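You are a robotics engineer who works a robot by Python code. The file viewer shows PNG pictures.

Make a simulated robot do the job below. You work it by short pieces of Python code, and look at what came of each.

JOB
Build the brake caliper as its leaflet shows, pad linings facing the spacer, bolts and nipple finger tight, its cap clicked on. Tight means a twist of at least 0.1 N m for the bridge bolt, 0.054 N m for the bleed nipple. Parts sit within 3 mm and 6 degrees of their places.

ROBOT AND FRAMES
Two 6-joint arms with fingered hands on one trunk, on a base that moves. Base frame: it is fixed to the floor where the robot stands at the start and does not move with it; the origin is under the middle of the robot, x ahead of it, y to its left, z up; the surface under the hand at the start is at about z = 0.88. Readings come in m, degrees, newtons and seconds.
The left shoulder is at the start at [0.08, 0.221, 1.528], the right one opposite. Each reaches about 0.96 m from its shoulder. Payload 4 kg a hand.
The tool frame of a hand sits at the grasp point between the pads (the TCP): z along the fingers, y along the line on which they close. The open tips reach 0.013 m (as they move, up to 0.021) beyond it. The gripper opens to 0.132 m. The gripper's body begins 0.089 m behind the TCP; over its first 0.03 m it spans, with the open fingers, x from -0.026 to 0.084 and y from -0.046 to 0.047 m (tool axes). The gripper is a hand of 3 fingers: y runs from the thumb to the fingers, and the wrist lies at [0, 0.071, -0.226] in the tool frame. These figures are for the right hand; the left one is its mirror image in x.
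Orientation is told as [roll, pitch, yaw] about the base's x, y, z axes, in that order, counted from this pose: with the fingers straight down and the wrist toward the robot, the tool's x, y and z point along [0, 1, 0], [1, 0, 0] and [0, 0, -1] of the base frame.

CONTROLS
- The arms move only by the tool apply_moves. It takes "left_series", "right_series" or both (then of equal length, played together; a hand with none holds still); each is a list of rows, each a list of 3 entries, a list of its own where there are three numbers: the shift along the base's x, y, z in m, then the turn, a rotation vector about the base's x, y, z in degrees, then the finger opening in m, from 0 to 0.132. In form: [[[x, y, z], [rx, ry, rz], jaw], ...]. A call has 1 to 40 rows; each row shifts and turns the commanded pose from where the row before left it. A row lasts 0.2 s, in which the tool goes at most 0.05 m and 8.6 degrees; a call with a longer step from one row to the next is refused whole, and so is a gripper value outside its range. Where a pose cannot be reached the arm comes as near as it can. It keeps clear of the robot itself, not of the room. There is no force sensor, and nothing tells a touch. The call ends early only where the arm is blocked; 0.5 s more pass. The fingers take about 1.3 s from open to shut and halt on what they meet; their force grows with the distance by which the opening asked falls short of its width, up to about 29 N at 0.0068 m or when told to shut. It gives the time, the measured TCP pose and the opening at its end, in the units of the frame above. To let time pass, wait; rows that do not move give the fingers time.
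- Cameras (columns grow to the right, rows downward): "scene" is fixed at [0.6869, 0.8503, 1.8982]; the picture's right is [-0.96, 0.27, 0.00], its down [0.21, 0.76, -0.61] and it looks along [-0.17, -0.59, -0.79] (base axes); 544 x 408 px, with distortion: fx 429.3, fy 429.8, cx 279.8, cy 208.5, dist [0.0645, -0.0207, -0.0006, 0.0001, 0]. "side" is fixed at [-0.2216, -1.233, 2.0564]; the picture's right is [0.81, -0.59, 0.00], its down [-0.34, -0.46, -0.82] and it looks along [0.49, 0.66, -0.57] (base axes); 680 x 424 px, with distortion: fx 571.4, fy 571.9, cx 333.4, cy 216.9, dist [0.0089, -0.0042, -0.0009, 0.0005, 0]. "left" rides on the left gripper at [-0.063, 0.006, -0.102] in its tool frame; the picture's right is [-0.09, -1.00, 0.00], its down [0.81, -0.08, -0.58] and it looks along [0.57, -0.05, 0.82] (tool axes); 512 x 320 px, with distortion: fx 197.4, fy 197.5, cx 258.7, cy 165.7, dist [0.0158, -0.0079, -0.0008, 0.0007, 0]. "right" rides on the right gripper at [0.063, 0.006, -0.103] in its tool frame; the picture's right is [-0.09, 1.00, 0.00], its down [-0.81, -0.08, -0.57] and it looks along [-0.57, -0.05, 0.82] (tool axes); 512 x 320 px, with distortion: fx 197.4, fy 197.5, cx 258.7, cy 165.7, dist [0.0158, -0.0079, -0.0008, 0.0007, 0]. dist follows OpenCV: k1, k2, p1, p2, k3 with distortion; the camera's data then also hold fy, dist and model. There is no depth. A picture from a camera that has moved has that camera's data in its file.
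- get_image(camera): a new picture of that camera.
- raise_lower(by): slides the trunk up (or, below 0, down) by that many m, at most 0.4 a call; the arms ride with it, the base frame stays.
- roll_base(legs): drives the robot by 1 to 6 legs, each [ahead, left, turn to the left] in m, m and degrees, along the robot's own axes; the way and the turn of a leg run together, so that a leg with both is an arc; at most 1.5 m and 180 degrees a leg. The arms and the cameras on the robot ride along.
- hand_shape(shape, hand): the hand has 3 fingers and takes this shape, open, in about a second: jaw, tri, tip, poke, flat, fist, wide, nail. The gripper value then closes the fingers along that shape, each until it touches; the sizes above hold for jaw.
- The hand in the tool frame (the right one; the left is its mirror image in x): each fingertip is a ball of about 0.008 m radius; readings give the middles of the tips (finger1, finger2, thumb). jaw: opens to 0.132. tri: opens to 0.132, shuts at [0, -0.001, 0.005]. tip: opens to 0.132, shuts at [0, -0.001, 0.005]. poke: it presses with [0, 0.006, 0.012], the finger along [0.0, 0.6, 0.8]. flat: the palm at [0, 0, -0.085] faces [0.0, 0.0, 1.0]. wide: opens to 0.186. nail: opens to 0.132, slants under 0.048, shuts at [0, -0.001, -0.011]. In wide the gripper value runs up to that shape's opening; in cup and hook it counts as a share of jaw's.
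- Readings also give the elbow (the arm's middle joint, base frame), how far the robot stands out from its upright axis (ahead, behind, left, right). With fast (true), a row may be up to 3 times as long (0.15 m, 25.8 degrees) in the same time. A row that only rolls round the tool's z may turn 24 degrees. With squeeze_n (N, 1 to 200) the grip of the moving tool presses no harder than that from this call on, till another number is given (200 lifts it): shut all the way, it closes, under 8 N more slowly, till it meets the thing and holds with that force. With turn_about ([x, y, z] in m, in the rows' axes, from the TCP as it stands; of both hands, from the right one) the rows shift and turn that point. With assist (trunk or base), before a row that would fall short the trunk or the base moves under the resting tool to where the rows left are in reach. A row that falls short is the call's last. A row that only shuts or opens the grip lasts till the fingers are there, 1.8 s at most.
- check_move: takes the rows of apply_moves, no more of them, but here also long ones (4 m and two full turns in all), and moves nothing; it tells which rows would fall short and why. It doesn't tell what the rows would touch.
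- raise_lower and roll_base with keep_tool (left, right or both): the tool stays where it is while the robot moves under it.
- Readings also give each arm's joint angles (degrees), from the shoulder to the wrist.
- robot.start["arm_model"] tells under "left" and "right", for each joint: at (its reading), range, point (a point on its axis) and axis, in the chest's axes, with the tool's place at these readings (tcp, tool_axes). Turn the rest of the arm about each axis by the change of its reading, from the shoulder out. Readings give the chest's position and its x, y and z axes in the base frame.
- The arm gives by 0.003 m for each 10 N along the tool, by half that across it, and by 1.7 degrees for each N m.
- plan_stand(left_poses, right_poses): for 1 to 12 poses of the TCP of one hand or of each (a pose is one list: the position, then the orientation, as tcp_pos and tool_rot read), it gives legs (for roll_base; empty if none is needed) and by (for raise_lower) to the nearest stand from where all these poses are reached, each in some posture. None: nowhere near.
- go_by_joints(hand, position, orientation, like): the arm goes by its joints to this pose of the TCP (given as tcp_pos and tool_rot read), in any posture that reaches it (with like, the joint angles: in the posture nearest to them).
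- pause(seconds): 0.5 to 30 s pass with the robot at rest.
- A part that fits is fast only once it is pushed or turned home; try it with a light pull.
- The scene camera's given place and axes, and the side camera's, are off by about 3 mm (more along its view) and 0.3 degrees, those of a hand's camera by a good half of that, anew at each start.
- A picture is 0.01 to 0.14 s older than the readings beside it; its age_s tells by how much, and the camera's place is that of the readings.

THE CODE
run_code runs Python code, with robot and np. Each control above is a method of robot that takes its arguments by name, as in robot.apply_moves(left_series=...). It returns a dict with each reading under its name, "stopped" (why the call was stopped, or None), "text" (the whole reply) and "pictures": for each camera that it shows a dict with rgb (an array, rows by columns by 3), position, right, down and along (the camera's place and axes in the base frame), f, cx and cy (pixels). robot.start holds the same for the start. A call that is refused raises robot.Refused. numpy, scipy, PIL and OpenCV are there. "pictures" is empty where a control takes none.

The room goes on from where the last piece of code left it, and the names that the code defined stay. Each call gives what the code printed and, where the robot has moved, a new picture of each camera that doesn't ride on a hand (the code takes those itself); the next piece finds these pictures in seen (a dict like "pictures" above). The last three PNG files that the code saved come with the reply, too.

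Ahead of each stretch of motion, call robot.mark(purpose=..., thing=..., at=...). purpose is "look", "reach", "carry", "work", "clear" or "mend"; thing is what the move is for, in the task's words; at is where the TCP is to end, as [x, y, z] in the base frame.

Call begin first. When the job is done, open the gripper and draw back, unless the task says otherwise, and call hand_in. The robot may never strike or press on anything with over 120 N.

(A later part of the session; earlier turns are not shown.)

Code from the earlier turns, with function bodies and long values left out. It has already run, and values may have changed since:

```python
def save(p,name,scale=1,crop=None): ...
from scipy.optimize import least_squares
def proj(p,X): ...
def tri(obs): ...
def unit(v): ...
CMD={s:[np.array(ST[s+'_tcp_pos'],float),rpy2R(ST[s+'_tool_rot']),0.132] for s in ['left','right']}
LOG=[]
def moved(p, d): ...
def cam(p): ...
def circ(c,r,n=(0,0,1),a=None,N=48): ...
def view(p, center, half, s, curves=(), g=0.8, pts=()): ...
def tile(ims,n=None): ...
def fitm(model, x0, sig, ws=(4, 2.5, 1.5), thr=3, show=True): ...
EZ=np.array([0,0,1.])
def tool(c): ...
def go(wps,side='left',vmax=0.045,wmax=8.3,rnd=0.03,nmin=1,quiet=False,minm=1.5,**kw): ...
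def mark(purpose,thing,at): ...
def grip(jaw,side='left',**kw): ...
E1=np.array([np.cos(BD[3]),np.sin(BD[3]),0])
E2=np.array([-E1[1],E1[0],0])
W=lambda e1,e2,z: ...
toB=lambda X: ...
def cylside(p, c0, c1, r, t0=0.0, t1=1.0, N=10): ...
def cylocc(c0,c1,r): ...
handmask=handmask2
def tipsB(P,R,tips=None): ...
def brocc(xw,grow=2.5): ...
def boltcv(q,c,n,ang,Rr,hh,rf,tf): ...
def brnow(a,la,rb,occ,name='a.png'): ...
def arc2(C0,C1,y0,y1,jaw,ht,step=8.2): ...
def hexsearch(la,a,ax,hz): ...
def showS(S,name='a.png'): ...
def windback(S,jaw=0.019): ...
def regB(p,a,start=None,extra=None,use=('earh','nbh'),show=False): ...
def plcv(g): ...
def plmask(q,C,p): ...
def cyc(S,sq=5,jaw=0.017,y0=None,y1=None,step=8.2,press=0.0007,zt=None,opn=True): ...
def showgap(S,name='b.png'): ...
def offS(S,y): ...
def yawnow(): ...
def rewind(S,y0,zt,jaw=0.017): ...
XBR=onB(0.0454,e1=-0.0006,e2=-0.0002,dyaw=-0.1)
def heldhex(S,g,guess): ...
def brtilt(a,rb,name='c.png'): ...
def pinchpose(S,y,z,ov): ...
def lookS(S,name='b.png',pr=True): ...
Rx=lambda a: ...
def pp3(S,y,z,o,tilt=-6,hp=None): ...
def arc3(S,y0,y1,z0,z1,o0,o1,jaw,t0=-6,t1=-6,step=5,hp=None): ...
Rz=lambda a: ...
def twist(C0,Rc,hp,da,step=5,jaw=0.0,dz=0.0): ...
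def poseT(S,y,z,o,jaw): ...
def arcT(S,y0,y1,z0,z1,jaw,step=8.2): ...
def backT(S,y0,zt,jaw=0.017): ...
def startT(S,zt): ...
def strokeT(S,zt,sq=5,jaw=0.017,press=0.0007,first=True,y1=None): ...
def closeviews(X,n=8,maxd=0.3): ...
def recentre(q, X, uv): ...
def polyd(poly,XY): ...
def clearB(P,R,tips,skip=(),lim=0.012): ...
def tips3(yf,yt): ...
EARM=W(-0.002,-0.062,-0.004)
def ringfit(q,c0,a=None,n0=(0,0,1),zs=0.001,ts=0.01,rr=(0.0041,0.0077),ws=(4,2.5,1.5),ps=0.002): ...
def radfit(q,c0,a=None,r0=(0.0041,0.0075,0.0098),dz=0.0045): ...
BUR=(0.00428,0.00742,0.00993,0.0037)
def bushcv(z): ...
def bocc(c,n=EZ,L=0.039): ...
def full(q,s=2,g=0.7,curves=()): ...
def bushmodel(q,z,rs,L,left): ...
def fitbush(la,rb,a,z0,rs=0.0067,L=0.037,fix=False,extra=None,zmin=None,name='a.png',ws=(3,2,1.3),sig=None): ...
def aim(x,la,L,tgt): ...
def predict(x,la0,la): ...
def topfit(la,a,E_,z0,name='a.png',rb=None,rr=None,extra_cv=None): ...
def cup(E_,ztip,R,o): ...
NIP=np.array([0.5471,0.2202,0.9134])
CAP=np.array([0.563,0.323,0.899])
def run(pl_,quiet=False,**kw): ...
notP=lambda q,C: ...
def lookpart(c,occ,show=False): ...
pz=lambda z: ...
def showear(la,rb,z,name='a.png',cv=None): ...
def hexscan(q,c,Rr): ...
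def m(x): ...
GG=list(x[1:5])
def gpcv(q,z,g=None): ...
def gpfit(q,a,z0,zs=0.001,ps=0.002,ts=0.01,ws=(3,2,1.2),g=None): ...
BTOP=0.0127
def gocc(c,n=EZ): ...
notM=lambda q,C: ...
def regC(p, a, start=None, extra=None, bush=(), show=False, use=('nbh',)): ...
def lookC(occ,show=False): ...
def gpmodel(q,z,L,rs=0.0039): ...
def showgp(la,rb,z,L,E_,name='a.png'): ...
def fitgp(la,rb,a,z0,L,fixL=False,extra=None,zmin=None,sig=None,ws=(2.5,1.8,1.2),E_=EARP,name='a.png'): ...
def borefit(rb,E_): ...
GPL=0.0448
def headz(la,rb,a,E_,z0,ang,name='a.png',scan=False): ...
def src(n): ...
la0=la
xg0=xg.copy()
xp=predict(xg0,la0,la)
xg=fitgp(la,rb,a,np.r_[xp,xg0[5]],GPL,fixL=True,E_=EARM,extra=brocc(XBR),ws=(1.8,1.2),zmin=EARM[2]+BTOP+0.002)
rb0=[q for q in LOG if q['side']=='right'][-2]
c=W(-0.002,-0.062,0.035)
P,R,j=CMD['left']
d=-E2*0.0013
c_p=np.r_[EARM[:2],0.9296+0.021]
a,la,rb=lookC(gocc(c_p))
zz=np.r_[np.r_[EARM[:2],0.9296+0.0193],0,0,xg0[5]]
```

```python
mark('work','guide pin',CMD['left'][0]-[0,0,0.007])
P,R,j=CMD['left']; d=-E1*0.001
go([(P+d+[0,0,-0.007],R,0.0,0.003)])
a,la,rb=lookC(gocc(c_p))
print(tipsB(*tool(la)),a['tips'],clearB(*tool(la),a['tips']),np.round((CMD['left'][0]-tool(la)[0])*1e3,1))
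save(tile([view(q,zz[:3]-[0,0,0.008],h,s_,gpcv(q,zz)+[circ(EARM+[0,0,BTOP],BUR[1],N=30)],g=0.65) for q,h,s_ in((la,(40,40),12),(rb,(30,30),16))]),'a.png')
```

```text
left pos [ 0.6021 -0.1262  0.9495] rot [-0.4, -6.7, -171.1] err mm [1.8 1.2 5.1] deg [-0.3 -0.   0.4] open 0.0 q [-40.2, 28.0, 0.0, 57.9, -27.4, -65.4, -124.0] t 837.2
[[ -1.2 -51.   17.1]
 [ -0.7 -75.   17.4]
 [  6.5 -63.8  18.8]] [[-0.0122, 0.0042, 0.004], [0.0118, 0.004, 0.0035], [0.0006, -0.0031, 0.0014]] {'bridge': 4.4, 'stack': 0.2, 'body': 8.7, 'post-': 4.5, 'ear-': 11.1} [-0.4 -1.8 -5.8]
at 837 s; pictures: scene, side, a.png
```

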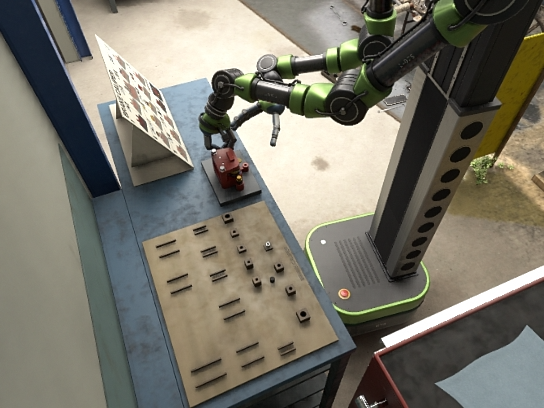

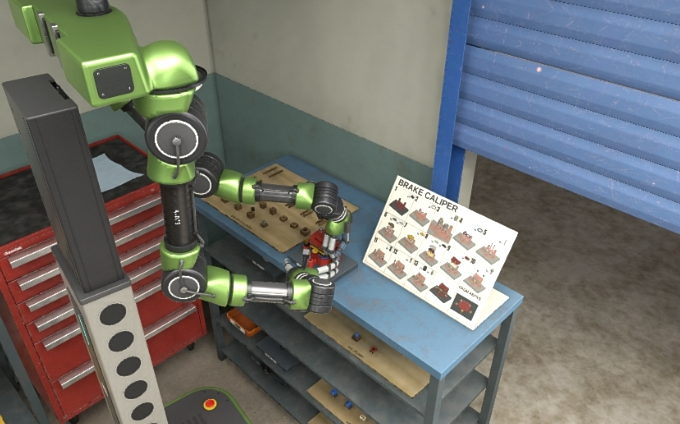

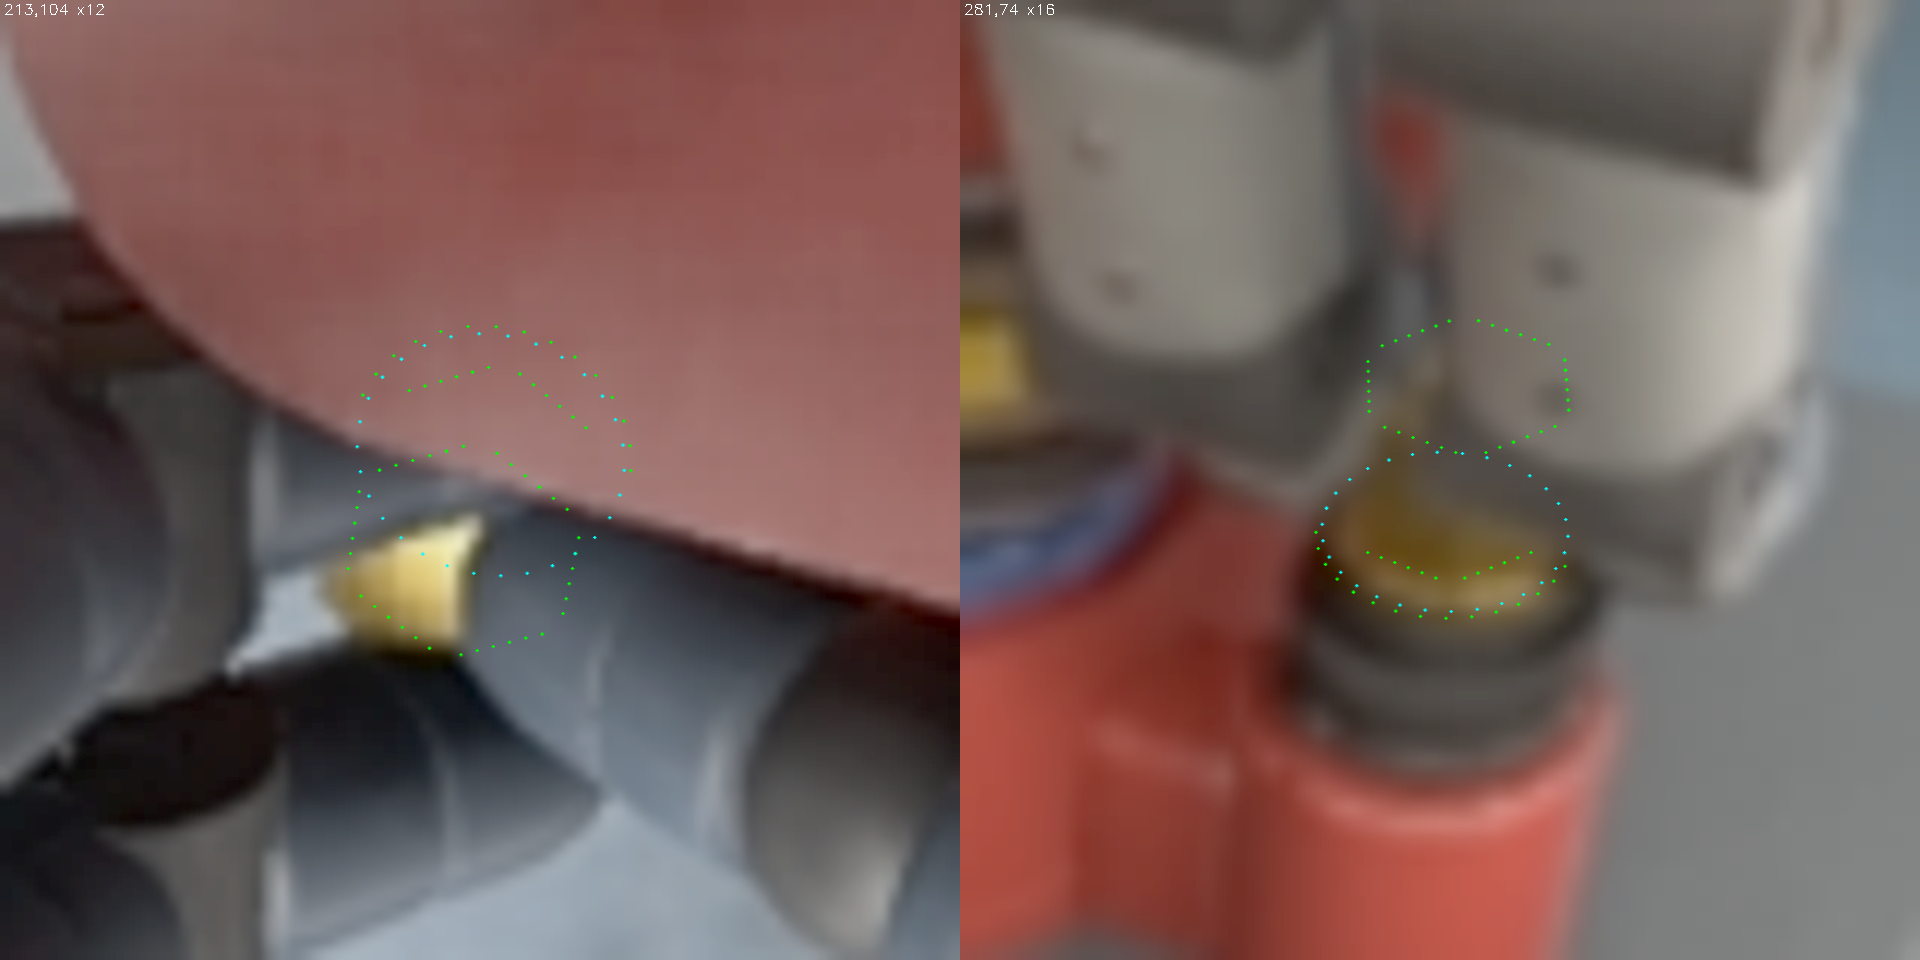

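```python
P,R,j=CMD['left']
mark('clear','guide pin',P+[0,0,0.05]-E2*0.006)
go([(P+[0,0,0.005],R,0.0,0.005)],quiet=True)
grip(0.013)
go([(P+[0,0,0.016]-E2*0.001,R,0.013,0.008),(P+[0,0,0.05]-E2*0.006,R,0.013,0.02)],rnd=0.004)
a,la,rb=lookC(gocc(zz[:3]))
c0=zz[:3]
K=[[k&handmask(q,C,a,grow=0.0005,PR=tool(la))&(brocc(XBR)(q,C)) for i,(C,cl,k) in enumerate(boltcv(q,c0,EZ,zz[5],*GG))] for q in (rb,)]
save(tile([view(q,zz[:3]-[0,0,0.008],h,s_,gpcv(q,zz)+[circ(EARM+[0,0,BTOP],BUR[1],N=30)],g=0.65) for q,h,s_ in((la,(30,30),16),(rb,(30,30),16))]),'a.png')
```

```text
opening 0.0131 [[-0.0119, 0.0151, 0.0062], [0.012, 0.0156, 0.0057], [0.0008, -0.0157, 0.0045]] [0.5998, -0.1266, 0.9501] t 838.9
left pos [ 0.6005 -0.1305  0.9949] rot [-0.4, -6.7, -171.1] err mm [-0.6  2.9  0.5] deg [-0.3 -0.   0.4] open 0.013 q [-40.8, 27.2, 0.0, 66.9, -26.2, -72.9, -127.4] t 840.2
at 840 s; pictures: scene, side, a.png
```

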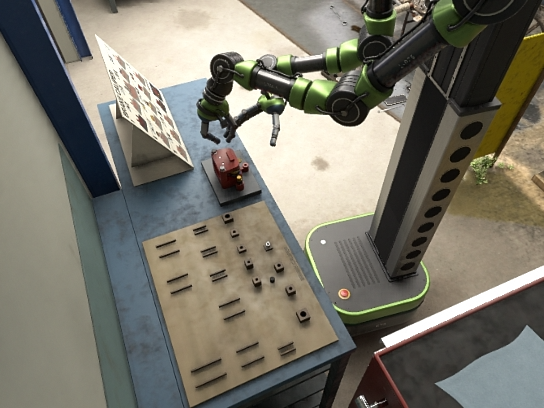

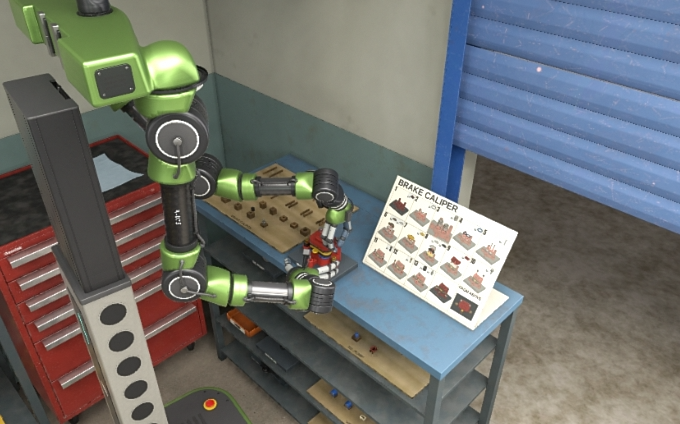

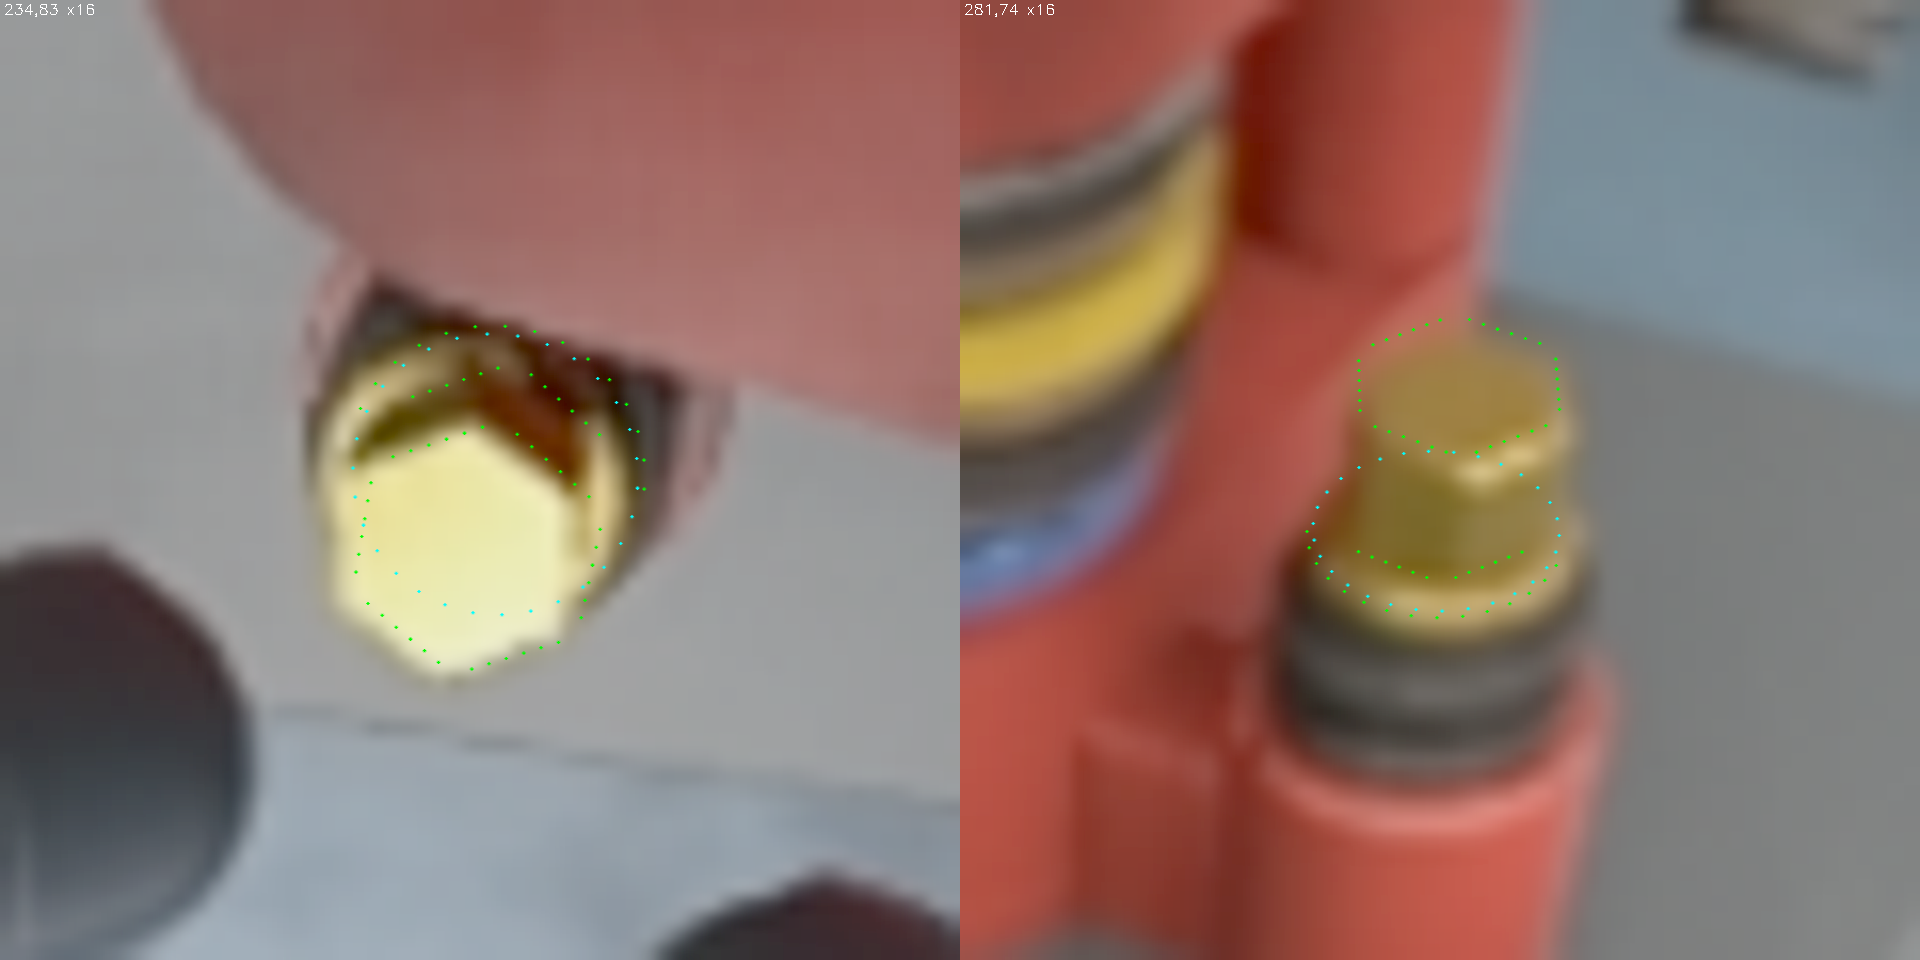

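```python
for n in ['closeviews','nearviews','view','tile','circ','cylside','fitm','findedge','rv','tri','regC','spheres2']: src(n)
print(NIP,CAP)
def dist_views(X,n=12,skip=()):
    out=[]
    for q in LOG:
        if q['side']!='left' and q['side']!='right': continue
        d=X-np.array(q['position']); z=d@np.array(q['along'])
        if z<0.02: continue
        u=proj(q,X[None])[0]
        if 15<u[0]<497 and 15<u[1]<305: out.append((round(float(np.linalg.norm(d)),3),q['i'],q['side'],int(u[0]),int(u[1]),round(float(np.degrees(np.arcsin(-d[2]/np.linalg.norm(d)))))))
    return sorted(out)[:n]
print(dist_views(NIP,25)); print(dist_views(CAP,25))
```

```text
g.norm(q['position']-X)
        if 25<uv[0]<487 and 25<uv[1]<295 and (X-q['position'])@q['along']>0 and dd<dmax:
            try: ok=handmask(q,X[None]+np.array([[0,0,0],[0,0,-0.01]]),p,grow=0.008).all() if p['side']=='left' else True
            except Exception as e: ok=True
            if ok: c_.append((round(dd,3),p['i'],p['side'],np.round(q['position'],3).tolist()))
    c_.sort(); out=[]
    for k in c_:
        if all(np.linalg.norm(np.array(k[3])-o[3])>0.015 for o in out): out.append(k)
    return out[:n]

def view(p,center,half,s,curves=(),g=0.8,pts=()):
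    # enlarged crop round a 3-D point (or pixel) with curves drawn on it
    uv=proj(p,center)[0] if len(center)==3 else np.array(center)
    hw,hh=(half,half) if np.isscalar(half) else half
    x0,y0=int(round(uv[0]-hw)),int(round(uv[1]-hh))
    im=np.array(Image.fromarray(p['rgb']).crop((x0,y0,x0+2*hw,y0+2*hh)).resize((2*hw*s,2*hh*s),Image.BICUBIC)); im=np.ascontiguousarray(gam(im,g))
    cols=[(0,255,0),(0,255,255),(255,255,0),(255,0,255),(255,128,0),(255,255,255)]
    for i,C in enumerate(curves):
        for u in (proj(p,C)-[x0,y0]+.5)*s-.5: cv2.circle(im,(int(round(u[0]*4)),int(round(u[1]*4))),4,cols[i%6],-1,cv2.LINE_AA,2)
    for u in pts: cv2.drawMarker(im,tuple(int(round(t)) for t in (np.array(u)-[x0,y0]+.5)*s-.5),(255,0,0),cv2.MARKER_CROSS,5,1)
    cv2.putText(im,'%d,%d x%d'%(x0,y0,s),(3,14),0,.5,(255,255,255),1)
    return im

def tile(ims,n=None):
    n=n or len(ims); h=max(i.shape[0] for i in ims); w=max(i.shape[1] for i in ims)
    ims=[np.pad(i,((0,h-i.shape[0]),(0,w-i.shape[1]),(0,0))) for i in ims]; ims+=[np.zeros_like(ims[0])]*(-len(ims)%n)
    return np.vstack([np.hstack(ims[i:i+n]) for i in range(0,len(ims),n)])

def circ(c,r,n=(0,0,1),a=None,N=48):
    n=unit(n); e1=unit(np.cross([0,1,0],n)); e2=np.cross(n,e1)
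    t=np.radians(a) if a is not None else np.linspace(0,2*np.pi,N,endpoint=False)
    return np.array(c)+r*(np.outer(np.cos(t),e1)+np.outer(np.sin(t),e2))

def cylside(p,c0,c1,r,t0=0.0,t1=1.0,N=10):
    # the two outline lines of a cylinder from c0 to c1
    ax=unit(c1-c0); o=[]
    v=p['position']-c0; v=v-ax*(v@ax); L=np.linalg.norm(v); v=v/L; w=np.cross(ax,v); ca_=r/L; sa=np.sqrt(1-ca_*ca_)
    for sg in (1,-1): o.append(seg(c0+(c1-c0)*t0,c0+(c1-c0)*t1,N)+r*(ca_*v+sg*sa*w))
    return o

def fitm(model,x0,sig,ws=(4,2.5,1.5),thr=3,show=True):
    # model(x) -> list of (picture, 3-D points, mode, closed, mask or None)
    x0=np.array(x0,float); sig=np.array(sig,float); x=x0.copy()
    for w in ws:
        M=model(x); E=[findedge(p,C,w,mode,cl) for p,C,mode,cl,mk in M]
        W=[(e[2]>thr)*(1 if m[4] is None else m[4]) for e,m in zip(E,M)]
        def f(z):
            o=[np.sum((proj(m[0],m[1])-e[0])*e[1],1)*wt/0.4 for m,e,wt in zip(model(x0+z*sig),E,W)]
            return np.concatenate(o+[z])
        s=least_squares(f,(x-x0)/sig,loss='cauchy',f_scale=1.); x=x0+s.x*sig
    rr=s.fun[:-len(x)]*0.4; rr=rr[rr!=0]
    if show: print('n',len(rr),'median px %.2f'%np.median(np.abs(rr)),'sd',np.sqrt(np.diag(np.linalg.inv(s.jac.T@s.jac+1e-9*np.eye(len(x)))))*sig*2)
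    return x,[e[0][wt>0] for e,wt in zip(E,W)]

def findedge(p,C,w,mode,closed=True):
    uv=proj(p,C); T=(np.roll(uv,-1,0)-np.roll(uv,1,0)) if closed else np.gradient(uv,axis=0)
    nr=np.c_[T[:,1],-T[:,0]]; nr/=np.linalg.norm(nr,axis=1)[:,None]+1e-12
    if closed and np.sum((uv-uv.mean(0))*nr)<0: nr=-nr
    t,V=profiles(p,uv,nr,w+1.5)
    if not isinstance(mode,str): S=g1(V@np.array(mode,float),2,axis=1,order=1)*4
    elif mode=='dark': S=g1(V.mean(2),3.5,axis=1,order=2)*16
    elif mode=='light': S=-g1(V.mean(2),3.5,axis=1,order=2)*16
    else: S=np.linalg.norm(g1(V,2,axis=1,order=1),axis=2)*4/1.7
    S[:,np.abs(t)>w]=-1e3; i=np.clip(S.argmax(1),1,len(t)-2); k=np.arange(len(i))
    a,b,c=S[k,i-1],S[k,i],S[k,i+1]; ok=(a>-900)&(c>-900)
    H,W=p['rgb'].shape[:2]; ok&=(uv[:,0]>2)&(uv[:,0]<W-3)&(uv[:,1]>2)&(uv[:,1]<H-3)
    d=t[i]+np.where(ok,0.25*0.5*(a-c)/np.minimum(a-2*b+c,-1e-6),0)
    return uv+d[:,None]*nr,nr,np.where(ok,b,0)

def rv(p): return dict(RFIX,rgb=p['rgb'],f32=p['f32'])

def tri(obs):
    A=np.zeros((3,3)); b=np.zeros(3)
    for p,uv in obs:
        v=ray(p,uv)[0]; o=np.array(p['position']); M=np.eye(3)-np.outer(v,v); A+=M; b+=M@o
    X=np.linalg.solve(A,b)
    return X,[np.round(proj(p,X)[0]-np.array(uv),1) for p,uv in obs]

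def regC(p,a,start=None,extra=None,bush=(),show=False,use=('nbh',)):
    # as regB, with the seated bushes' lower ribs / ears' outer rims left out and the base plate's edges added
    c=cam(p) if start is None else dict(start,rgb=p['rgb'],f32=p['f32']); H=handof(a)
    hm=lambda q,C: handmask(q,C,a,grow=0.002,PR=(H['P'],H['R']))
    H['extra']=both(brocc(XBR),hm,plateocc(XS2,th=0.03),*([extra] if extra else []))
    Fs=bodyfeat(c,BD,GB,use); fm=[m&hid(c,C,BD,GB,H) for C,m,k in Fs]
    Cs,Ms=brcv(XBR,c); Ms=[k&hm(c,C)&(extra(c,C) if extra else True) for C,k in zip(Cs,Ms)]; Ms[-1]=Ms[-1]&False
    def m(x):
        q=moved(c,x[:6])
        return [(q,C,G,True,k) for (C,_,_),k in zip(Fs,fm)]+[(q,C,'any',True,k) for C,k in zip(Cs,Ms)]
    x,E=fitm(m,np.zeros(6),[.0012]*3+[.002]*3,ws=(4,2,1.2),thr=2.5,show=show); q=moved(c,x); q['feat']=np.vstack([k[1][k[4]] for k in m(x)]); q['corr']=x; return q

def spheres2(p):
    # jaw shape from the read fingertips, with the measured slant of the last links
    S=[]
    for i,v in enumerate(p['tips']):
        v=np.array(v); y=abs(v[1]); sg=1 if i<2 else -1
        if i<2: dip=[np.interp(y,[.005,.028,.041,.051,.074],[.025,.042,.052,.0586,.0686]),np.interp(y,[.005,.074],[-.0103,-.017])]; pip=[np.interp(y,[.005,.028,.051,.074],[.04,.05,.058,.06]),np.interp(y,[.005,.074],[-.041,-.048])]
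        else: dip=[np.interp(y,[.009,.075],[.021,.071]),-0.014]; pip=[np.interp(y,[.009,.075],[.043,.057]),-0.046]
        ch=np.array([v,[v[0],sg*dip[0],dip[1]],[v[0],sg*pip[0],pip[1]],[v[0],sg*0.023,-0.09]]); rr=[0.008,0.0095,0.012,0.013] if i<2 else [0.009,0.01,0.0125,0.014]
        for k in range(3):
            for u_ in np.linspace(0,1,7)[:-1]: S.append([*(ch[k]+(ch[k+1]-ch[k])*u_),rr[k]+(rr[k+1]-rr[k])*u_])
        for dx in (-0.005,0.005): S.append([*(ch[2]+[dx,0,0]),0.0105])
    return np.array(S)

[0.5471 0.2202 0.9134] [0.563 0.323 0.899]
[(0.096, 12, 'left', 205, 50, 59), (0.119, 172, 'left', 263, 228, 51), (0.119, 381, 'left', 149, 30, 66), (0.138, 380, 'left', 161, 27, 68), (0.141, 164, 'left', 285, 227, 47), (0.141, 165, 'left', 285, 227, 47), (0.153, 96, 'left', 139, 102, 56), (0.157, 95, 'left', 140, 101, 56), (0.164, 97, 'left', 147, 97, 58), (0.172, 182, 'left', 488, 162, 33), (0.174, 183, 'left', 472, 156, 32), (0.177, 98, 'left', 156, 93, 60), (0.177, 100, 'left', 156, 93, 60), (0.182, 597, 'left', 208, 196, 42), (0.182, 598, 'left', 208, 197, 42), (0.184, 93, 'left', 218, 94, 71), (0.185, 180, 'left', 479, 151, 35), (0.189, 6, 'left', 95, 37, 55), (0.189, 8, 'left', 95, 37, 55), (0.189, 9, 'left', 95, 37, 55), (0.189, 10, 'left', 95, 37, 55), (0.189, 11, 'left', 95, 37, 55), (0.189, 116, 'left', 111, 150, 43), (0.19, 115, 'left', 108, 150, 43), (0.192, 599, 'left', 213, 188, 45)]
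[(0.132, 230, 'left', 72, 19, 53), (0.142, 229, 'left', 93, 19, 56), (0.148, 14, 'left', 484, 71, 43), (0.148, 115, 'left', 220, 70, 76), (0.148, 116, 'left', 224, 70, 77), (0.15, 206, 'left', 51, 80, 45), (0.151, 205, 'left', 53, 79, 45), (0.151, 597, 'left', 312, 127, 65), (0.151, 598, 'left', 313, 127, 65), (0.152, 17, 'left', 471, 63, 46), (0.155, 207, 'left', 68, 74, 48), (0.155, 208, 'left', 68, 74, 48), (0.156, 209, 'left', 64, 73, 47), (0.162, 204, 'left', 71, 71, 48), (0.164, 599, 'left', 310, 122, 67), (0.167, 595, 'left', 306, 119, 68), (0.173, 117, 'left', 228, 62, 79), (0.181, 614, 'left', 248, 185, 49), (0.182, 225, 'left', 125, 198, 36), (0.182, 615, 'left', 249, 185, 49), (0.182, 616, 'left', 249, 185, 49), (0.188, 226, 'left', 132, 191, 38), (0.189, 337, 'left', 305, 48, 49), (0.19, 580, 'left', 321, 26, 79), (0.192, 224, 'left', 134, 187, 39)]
at 840 s; pictures: none, as the robot has not moved
```

```python
ids=[12,172,381,380,164,96,182,183,597,599,116,98]
save(tile([view(cam(LOG[i]),NIP-[0,0,0.01],(24,24),10,[],g=0.8) for i in ids],4),'a.png')
ids=[230,229,14,115,206,597,599,614,225,226,580,582]
save(tile([view(cam(LOG[i]),CAP-[0,0,0.004],(16,16),15,[],g=0.5) for i in ids],4),'b.png')
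```

```text
at 840 s; pictures: a.png, b.png
```

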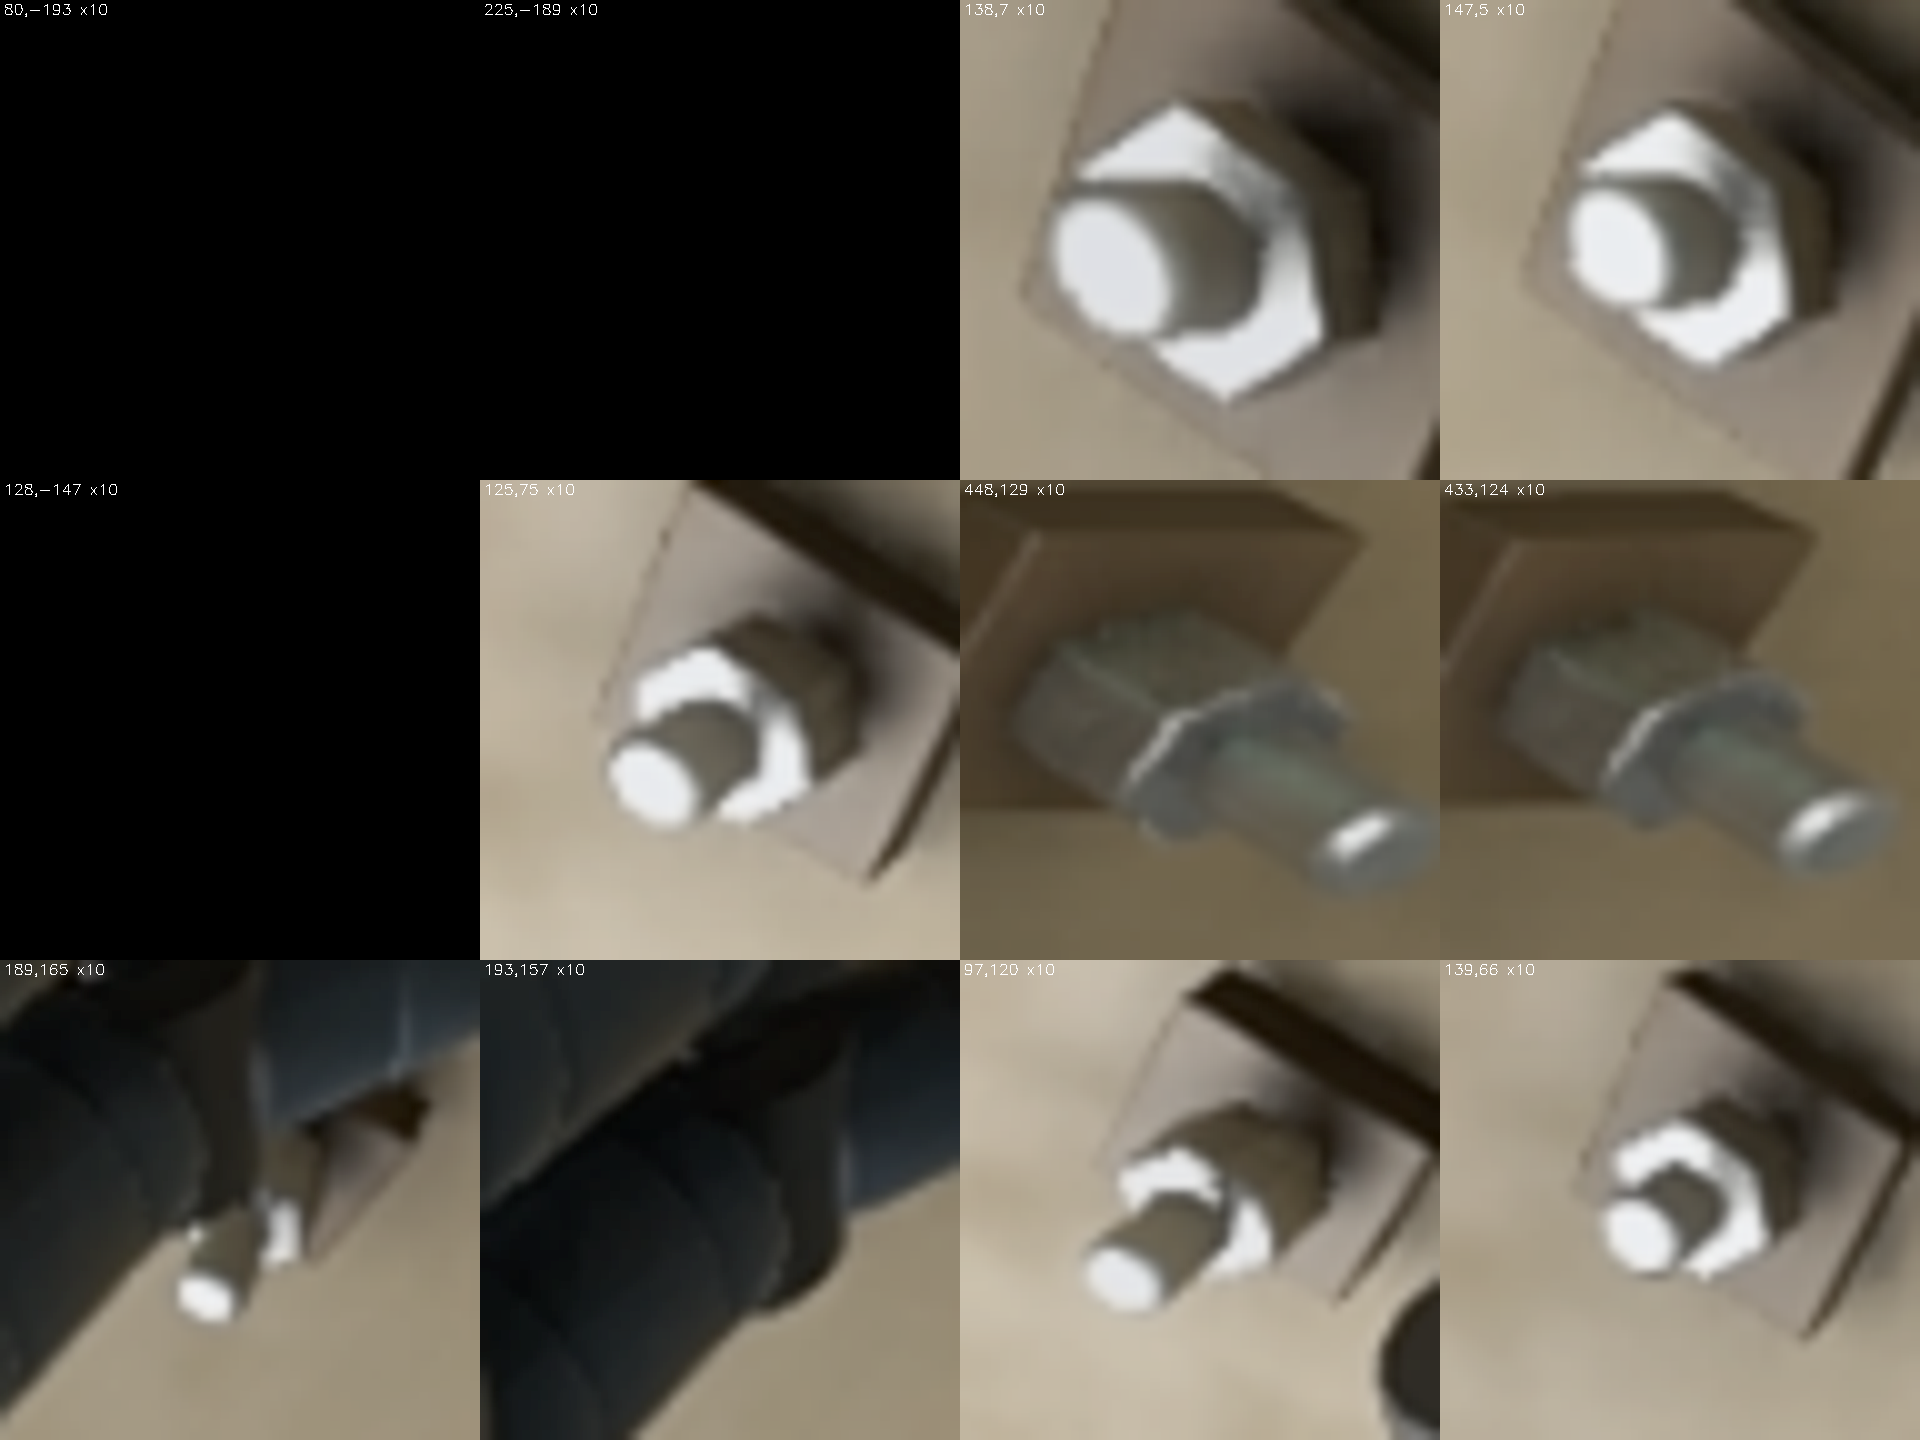

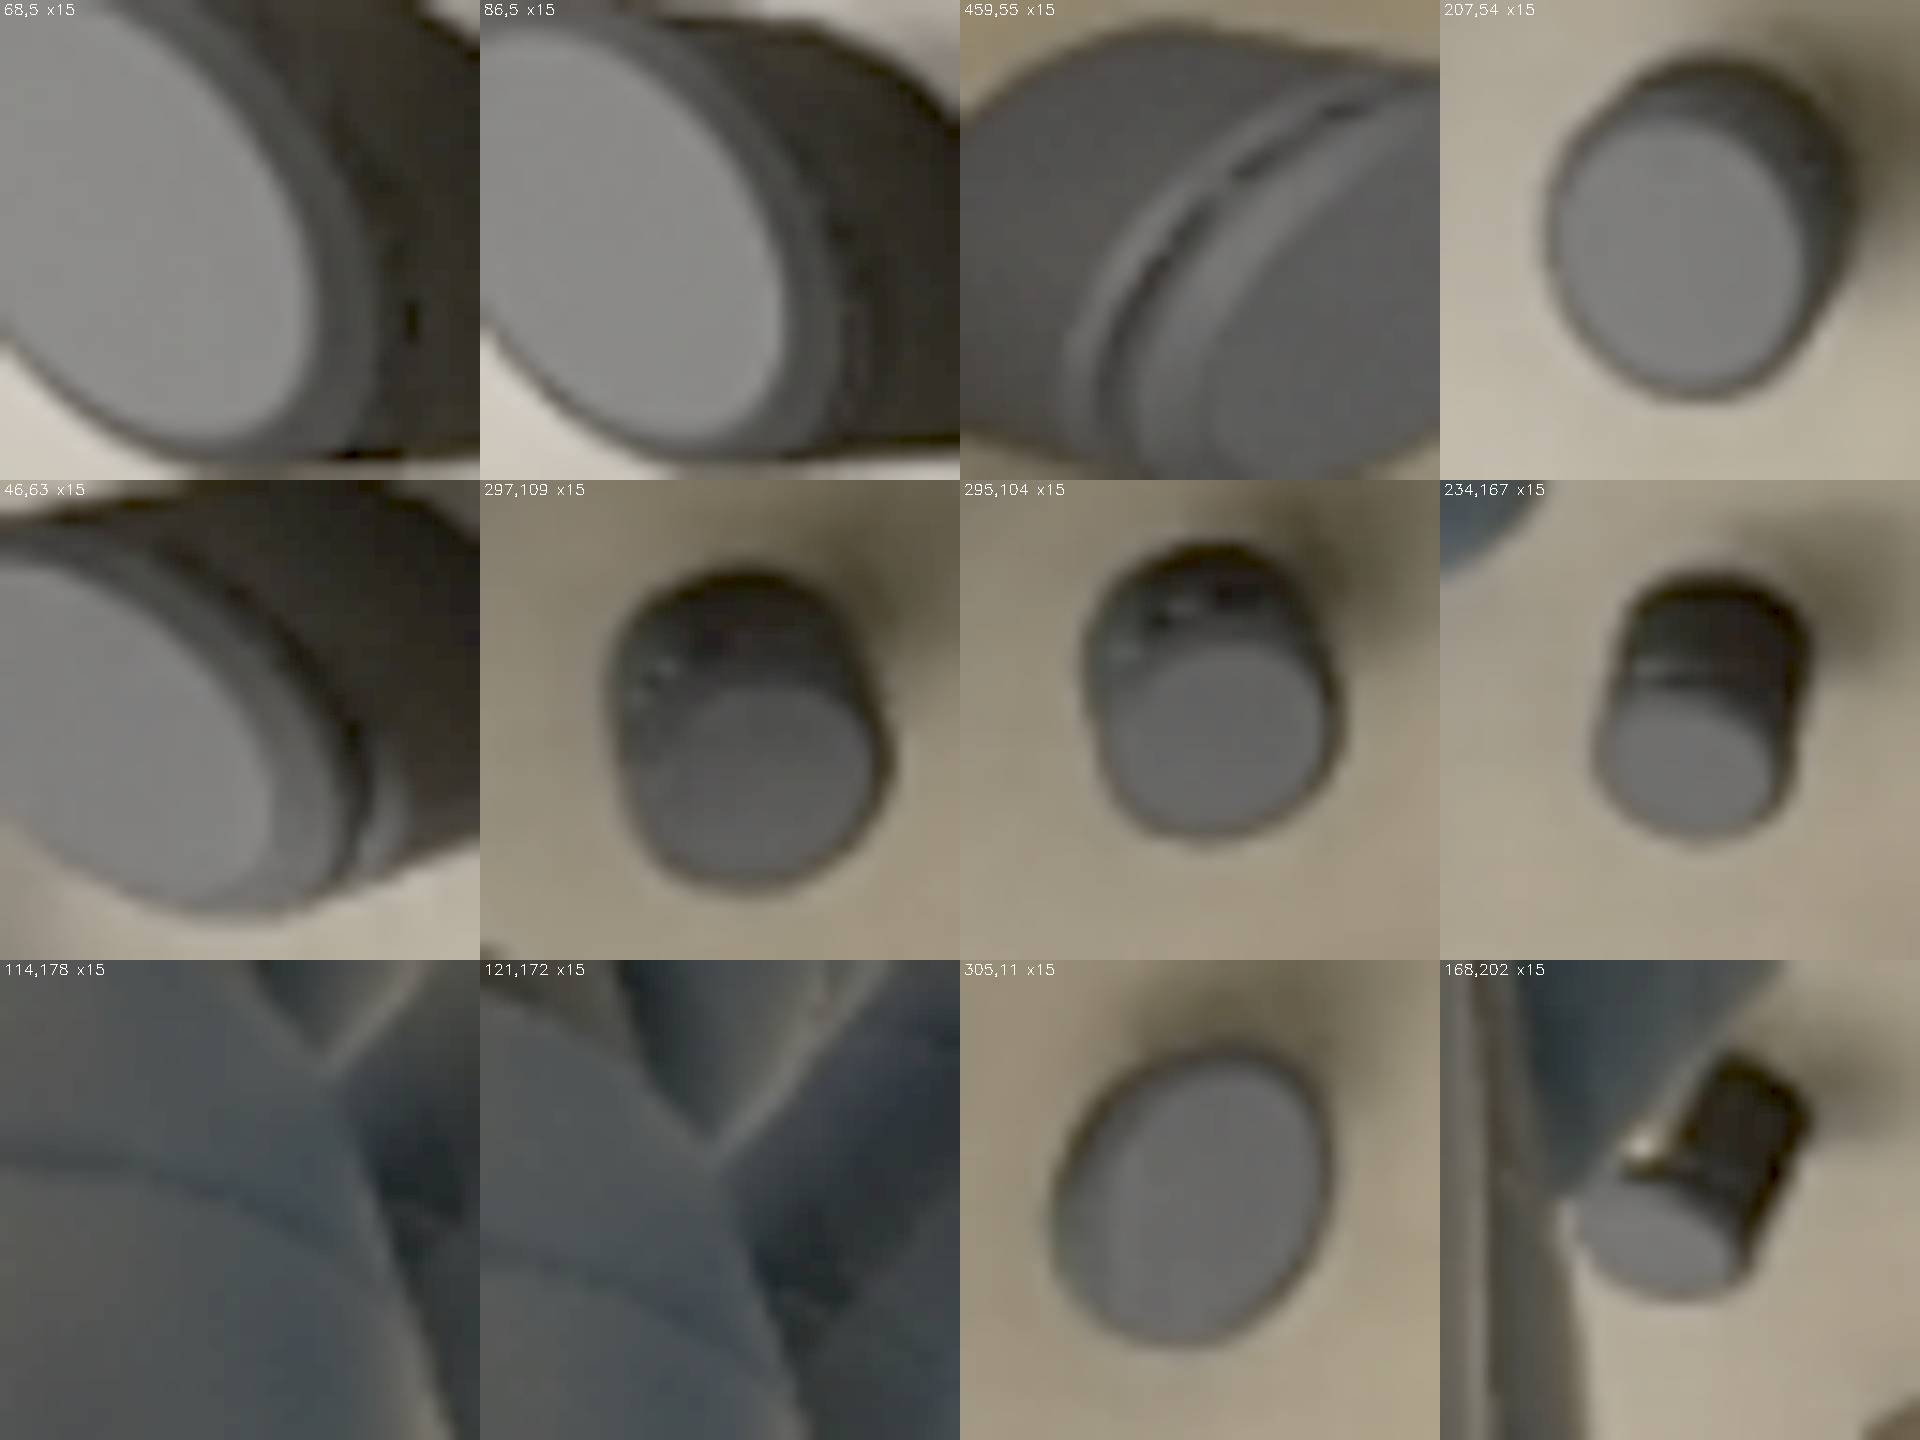

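```python
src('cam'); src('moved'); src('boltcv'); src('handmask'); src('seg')
def nipcv(q,c,n,ang,rs,hs,Rh,hh):
    # c = top of the stem; rs,hs stem radius/height; Rh corner radius, hh height of the hexagon
    n=unit(n); e1=unit(np.cross([0,1,0],n)); e2=np.cross(n,e1); out=[]
    out.append((circ(c,rs,n,N=24),True,np.ones(24,bool)))
    for C in cylside(q,c,c-n*hs,rs,0.1,0.9,8): out.append((C,False,np.ones(8,bool)))
    h0=c-n*hs; h1=h0-n*hh; V=[Rh*(np.cos(np.radians(ang+60*i))*e1+np.sin(np.radians(ang+60*i))*e2) for i in range(7)]
    occ=cylocc(c,h0,rs+0.0004)
    vis=[(V[i]+V[i+1])@(q['position']-h0-(V[i]+V[i+1])/2)>0 for i in range(6)]
    for i in range(6):
        C=h0+V[i]+np.outer(np.linspace(.12,.88,6),V[i+1]-V[i]); out.append((C,False,occ(q,C)))
    for i in range(6):
        C=h1+V[i]+np.outer(np.linspace(.12,.88,6),V[i+1]-V[i]); out.append((C,False,np.full(6,vis[i])))
    for i in range(6):
        C=h0+V[i]+np.outer(np.linspace(.15,.85,6),-n*hh); out.append((C,False,np.full(6,vis[i]!=vis[i-1])))
    return out
ids=[381,380,96,182,183,116,98]; qs=[cam(LOG[i]) for i in ids]
def nipdraw(q,*a_): return [np.vstack([C[k] for C,cl,k in nipcv(q,*a_)])]
save(tile([view(q,NIP-[0,0,0.008],(26,26),9,nipdraw(q,NIP,EZ,0,0.0035,0.009,0.0075,0.008),g=0.8) for q in qs],4),'a.png')
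```

```text
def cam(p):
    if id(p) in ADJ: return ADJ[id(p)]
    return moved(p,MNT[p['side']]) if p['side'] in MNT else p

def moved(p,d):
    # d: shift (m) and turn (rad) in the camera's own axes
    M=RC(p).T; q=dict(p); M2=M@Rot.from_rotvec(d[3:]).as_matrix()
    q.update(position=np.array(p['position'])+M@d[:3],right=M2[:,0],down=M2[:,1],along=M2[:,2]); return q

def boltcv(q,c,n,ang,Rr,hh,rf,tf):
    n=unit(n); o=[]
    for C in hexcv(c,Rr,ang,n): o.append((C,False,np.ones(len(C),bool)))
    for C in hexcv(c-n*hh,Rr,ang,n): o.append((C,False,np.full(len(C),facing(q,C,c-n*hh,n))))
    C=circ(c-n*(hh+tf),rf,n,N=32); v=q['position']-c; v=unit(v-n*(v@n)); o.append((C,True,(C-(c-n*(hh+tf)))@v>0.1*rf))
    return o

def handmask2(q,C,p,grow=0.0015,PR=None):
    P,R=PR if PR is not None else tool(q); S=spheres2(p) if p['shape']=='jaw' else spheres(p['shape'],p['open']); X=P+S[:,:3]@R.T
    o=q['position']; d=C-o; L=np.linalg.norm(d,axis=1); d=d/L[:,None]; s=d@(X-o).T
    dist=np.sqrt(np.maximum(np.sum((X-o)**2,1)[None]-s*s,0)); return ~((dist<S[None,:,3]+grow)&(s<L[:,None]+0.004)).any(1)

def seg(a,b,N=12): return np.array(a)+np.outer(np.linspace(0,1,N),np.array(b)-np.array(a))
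at 840 s; pictures: a.png
```

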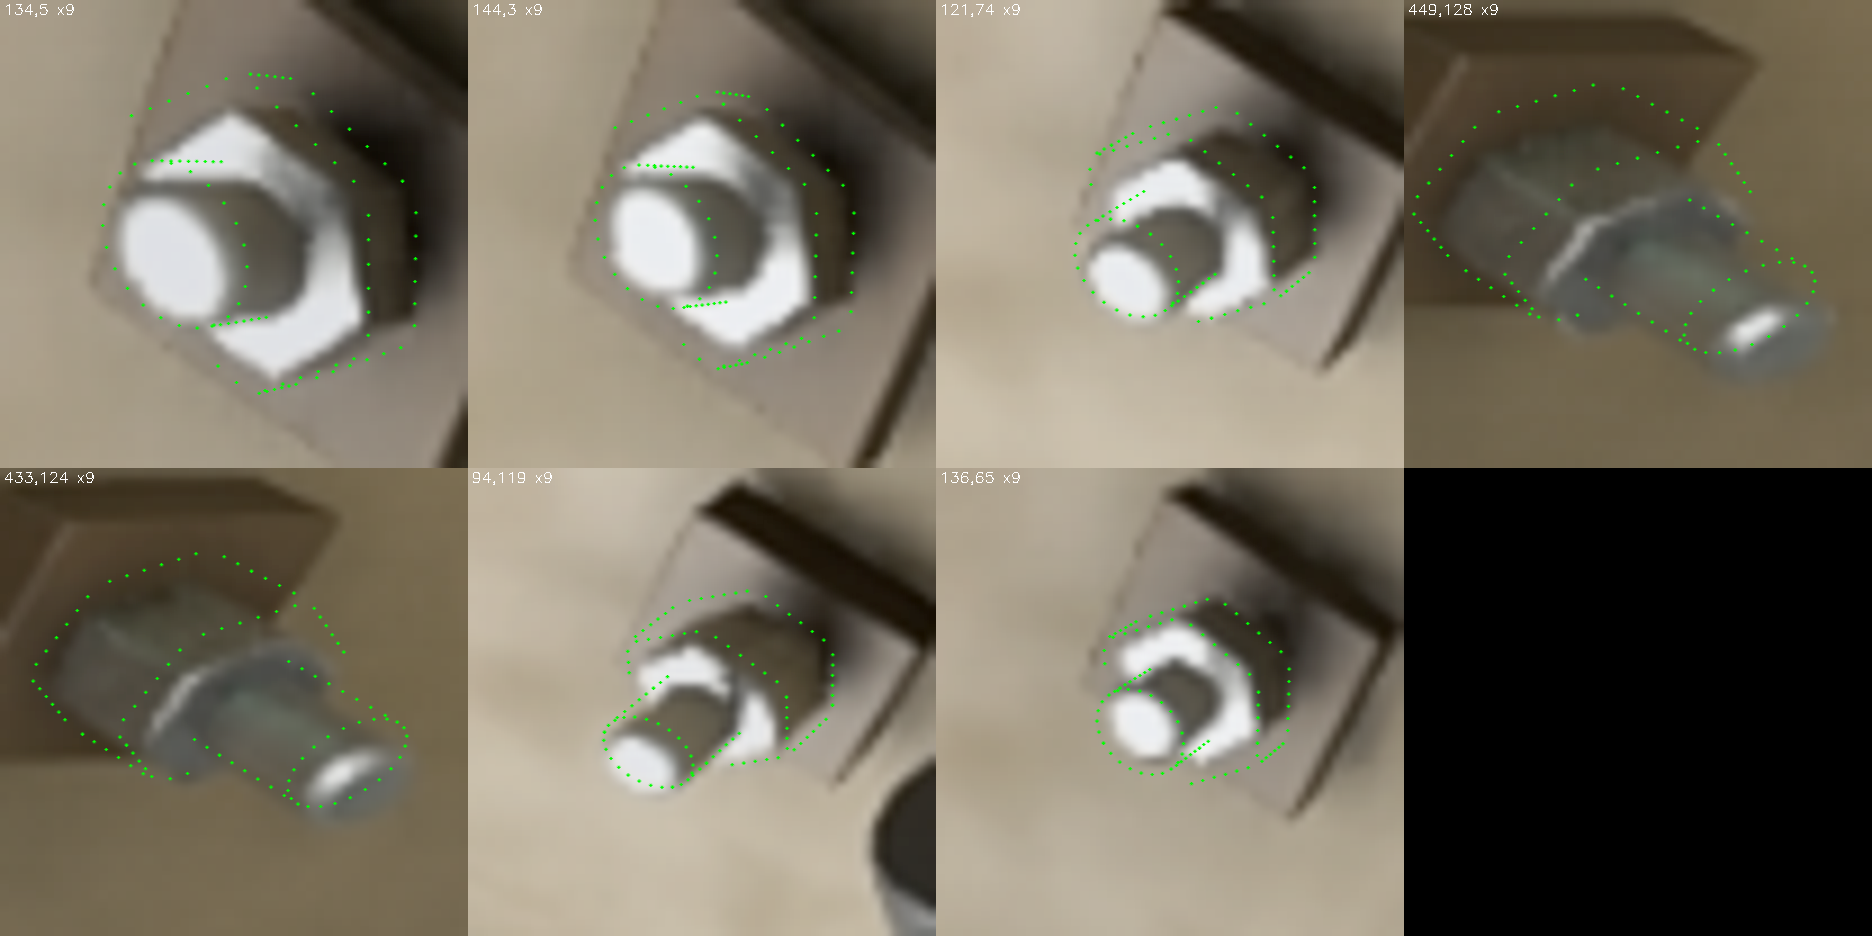

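```python
def sh(q,d): return moved(q,np.r_[d[0],d[1],0,0,0,0])
# start shifts from the stem's top as seen
tops=[(134+172/9,5+258/9),(144+(654-468)/9,3+240/9),(121+(1128-936)/9,74+283/9),(449+(1778-1404)/9,128+338/9),(433+355/9,124+(788-468)/9),(94+(645-468)/9,119+(762-468)/9),(136+(1143-936)/9,65+(724-468)/9)]
tops=[np.array(t)-0.5 for t in tops]
Xn,res=tri(list(zip(qs,tops))); print(Xn,res)
d0=[]
for q,t in zip(qs,tops):
    s=least_squares(lambda d: proj(sh(q,d*1e-3),Xn)[0]-t,[0,0]); d0+=list(s.x*1e-3)
x0=np.r_[Xn,-5,0.003,0.009,0.0063,0.008,d0]
K=[[k for C,cl,k in nipcv(sh(q,x0[8+2*i:10+2*i]),x0[:3],EZ,*x0[3:8])] for i,q in enumerate(qs)]
def m(x):
    o=[]
    for i,q in enumerate(qs):
        q2=sh(q,x[8+2*i:10+2*i]); o+=[(q2,C,'any',cl,k) for (C,cl,_),k in zip(nipcv(q2,x[:3],EZ,*x[3:8]),K[i])]
    return o
xn,E=fitm(m,x0,[.001,.001,.001,10,.0005,.002,.001,.002]+[.001]*14,ws=(2.5,1.8,1.2),thr=1.5)
print(np.round(xn[:3],4),np.round(xn[3],1),np.round(xn[4:]*1e3,2))
save(tile([view(sh(q,xn[8+2*i:10+2*i]),xn[:3]-[0,0,0.008],(26,26),9,nipdraw(sh(q,xn[8+2*i:10+2*i]),xn[:3],EZ,*xn[3:8]),g=0.8) for i,q in enumerate(qs)],4),'a.png')
```

```text
[0.5477 0.2207 0.915 ] [array([ 0.5, -1. ]), array([0.5, 0. ]), array([-0.1, -0.6]), array([-0.7, -0.7]), array([ 1.5, -0.3]), array([0.2, 0.2]), array([-0.1,  1.7])]
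n 516 median px 0.20 sd [0.0007 0.0008 0.001  1.4457 0.0001 0.0002 0.0001 0.0003 0.0009 0.0008 0.0009 0.0008 0.0009 0.0008 0.0012 0.001  0.0012 0.0009 0.001  0.0008 0.0009 0.0008]
[0.5478 0.2207 0.9148] 7.9 [ 3.06  9.18  5.99  9.   -0.13 -0.18 -0.13  0.24 -0.22 -0.23 -0.25 -0.9   0.6  -0.07  0.34  0.09 -0.37  1.38]
at 840 s; pictures: a.png
```

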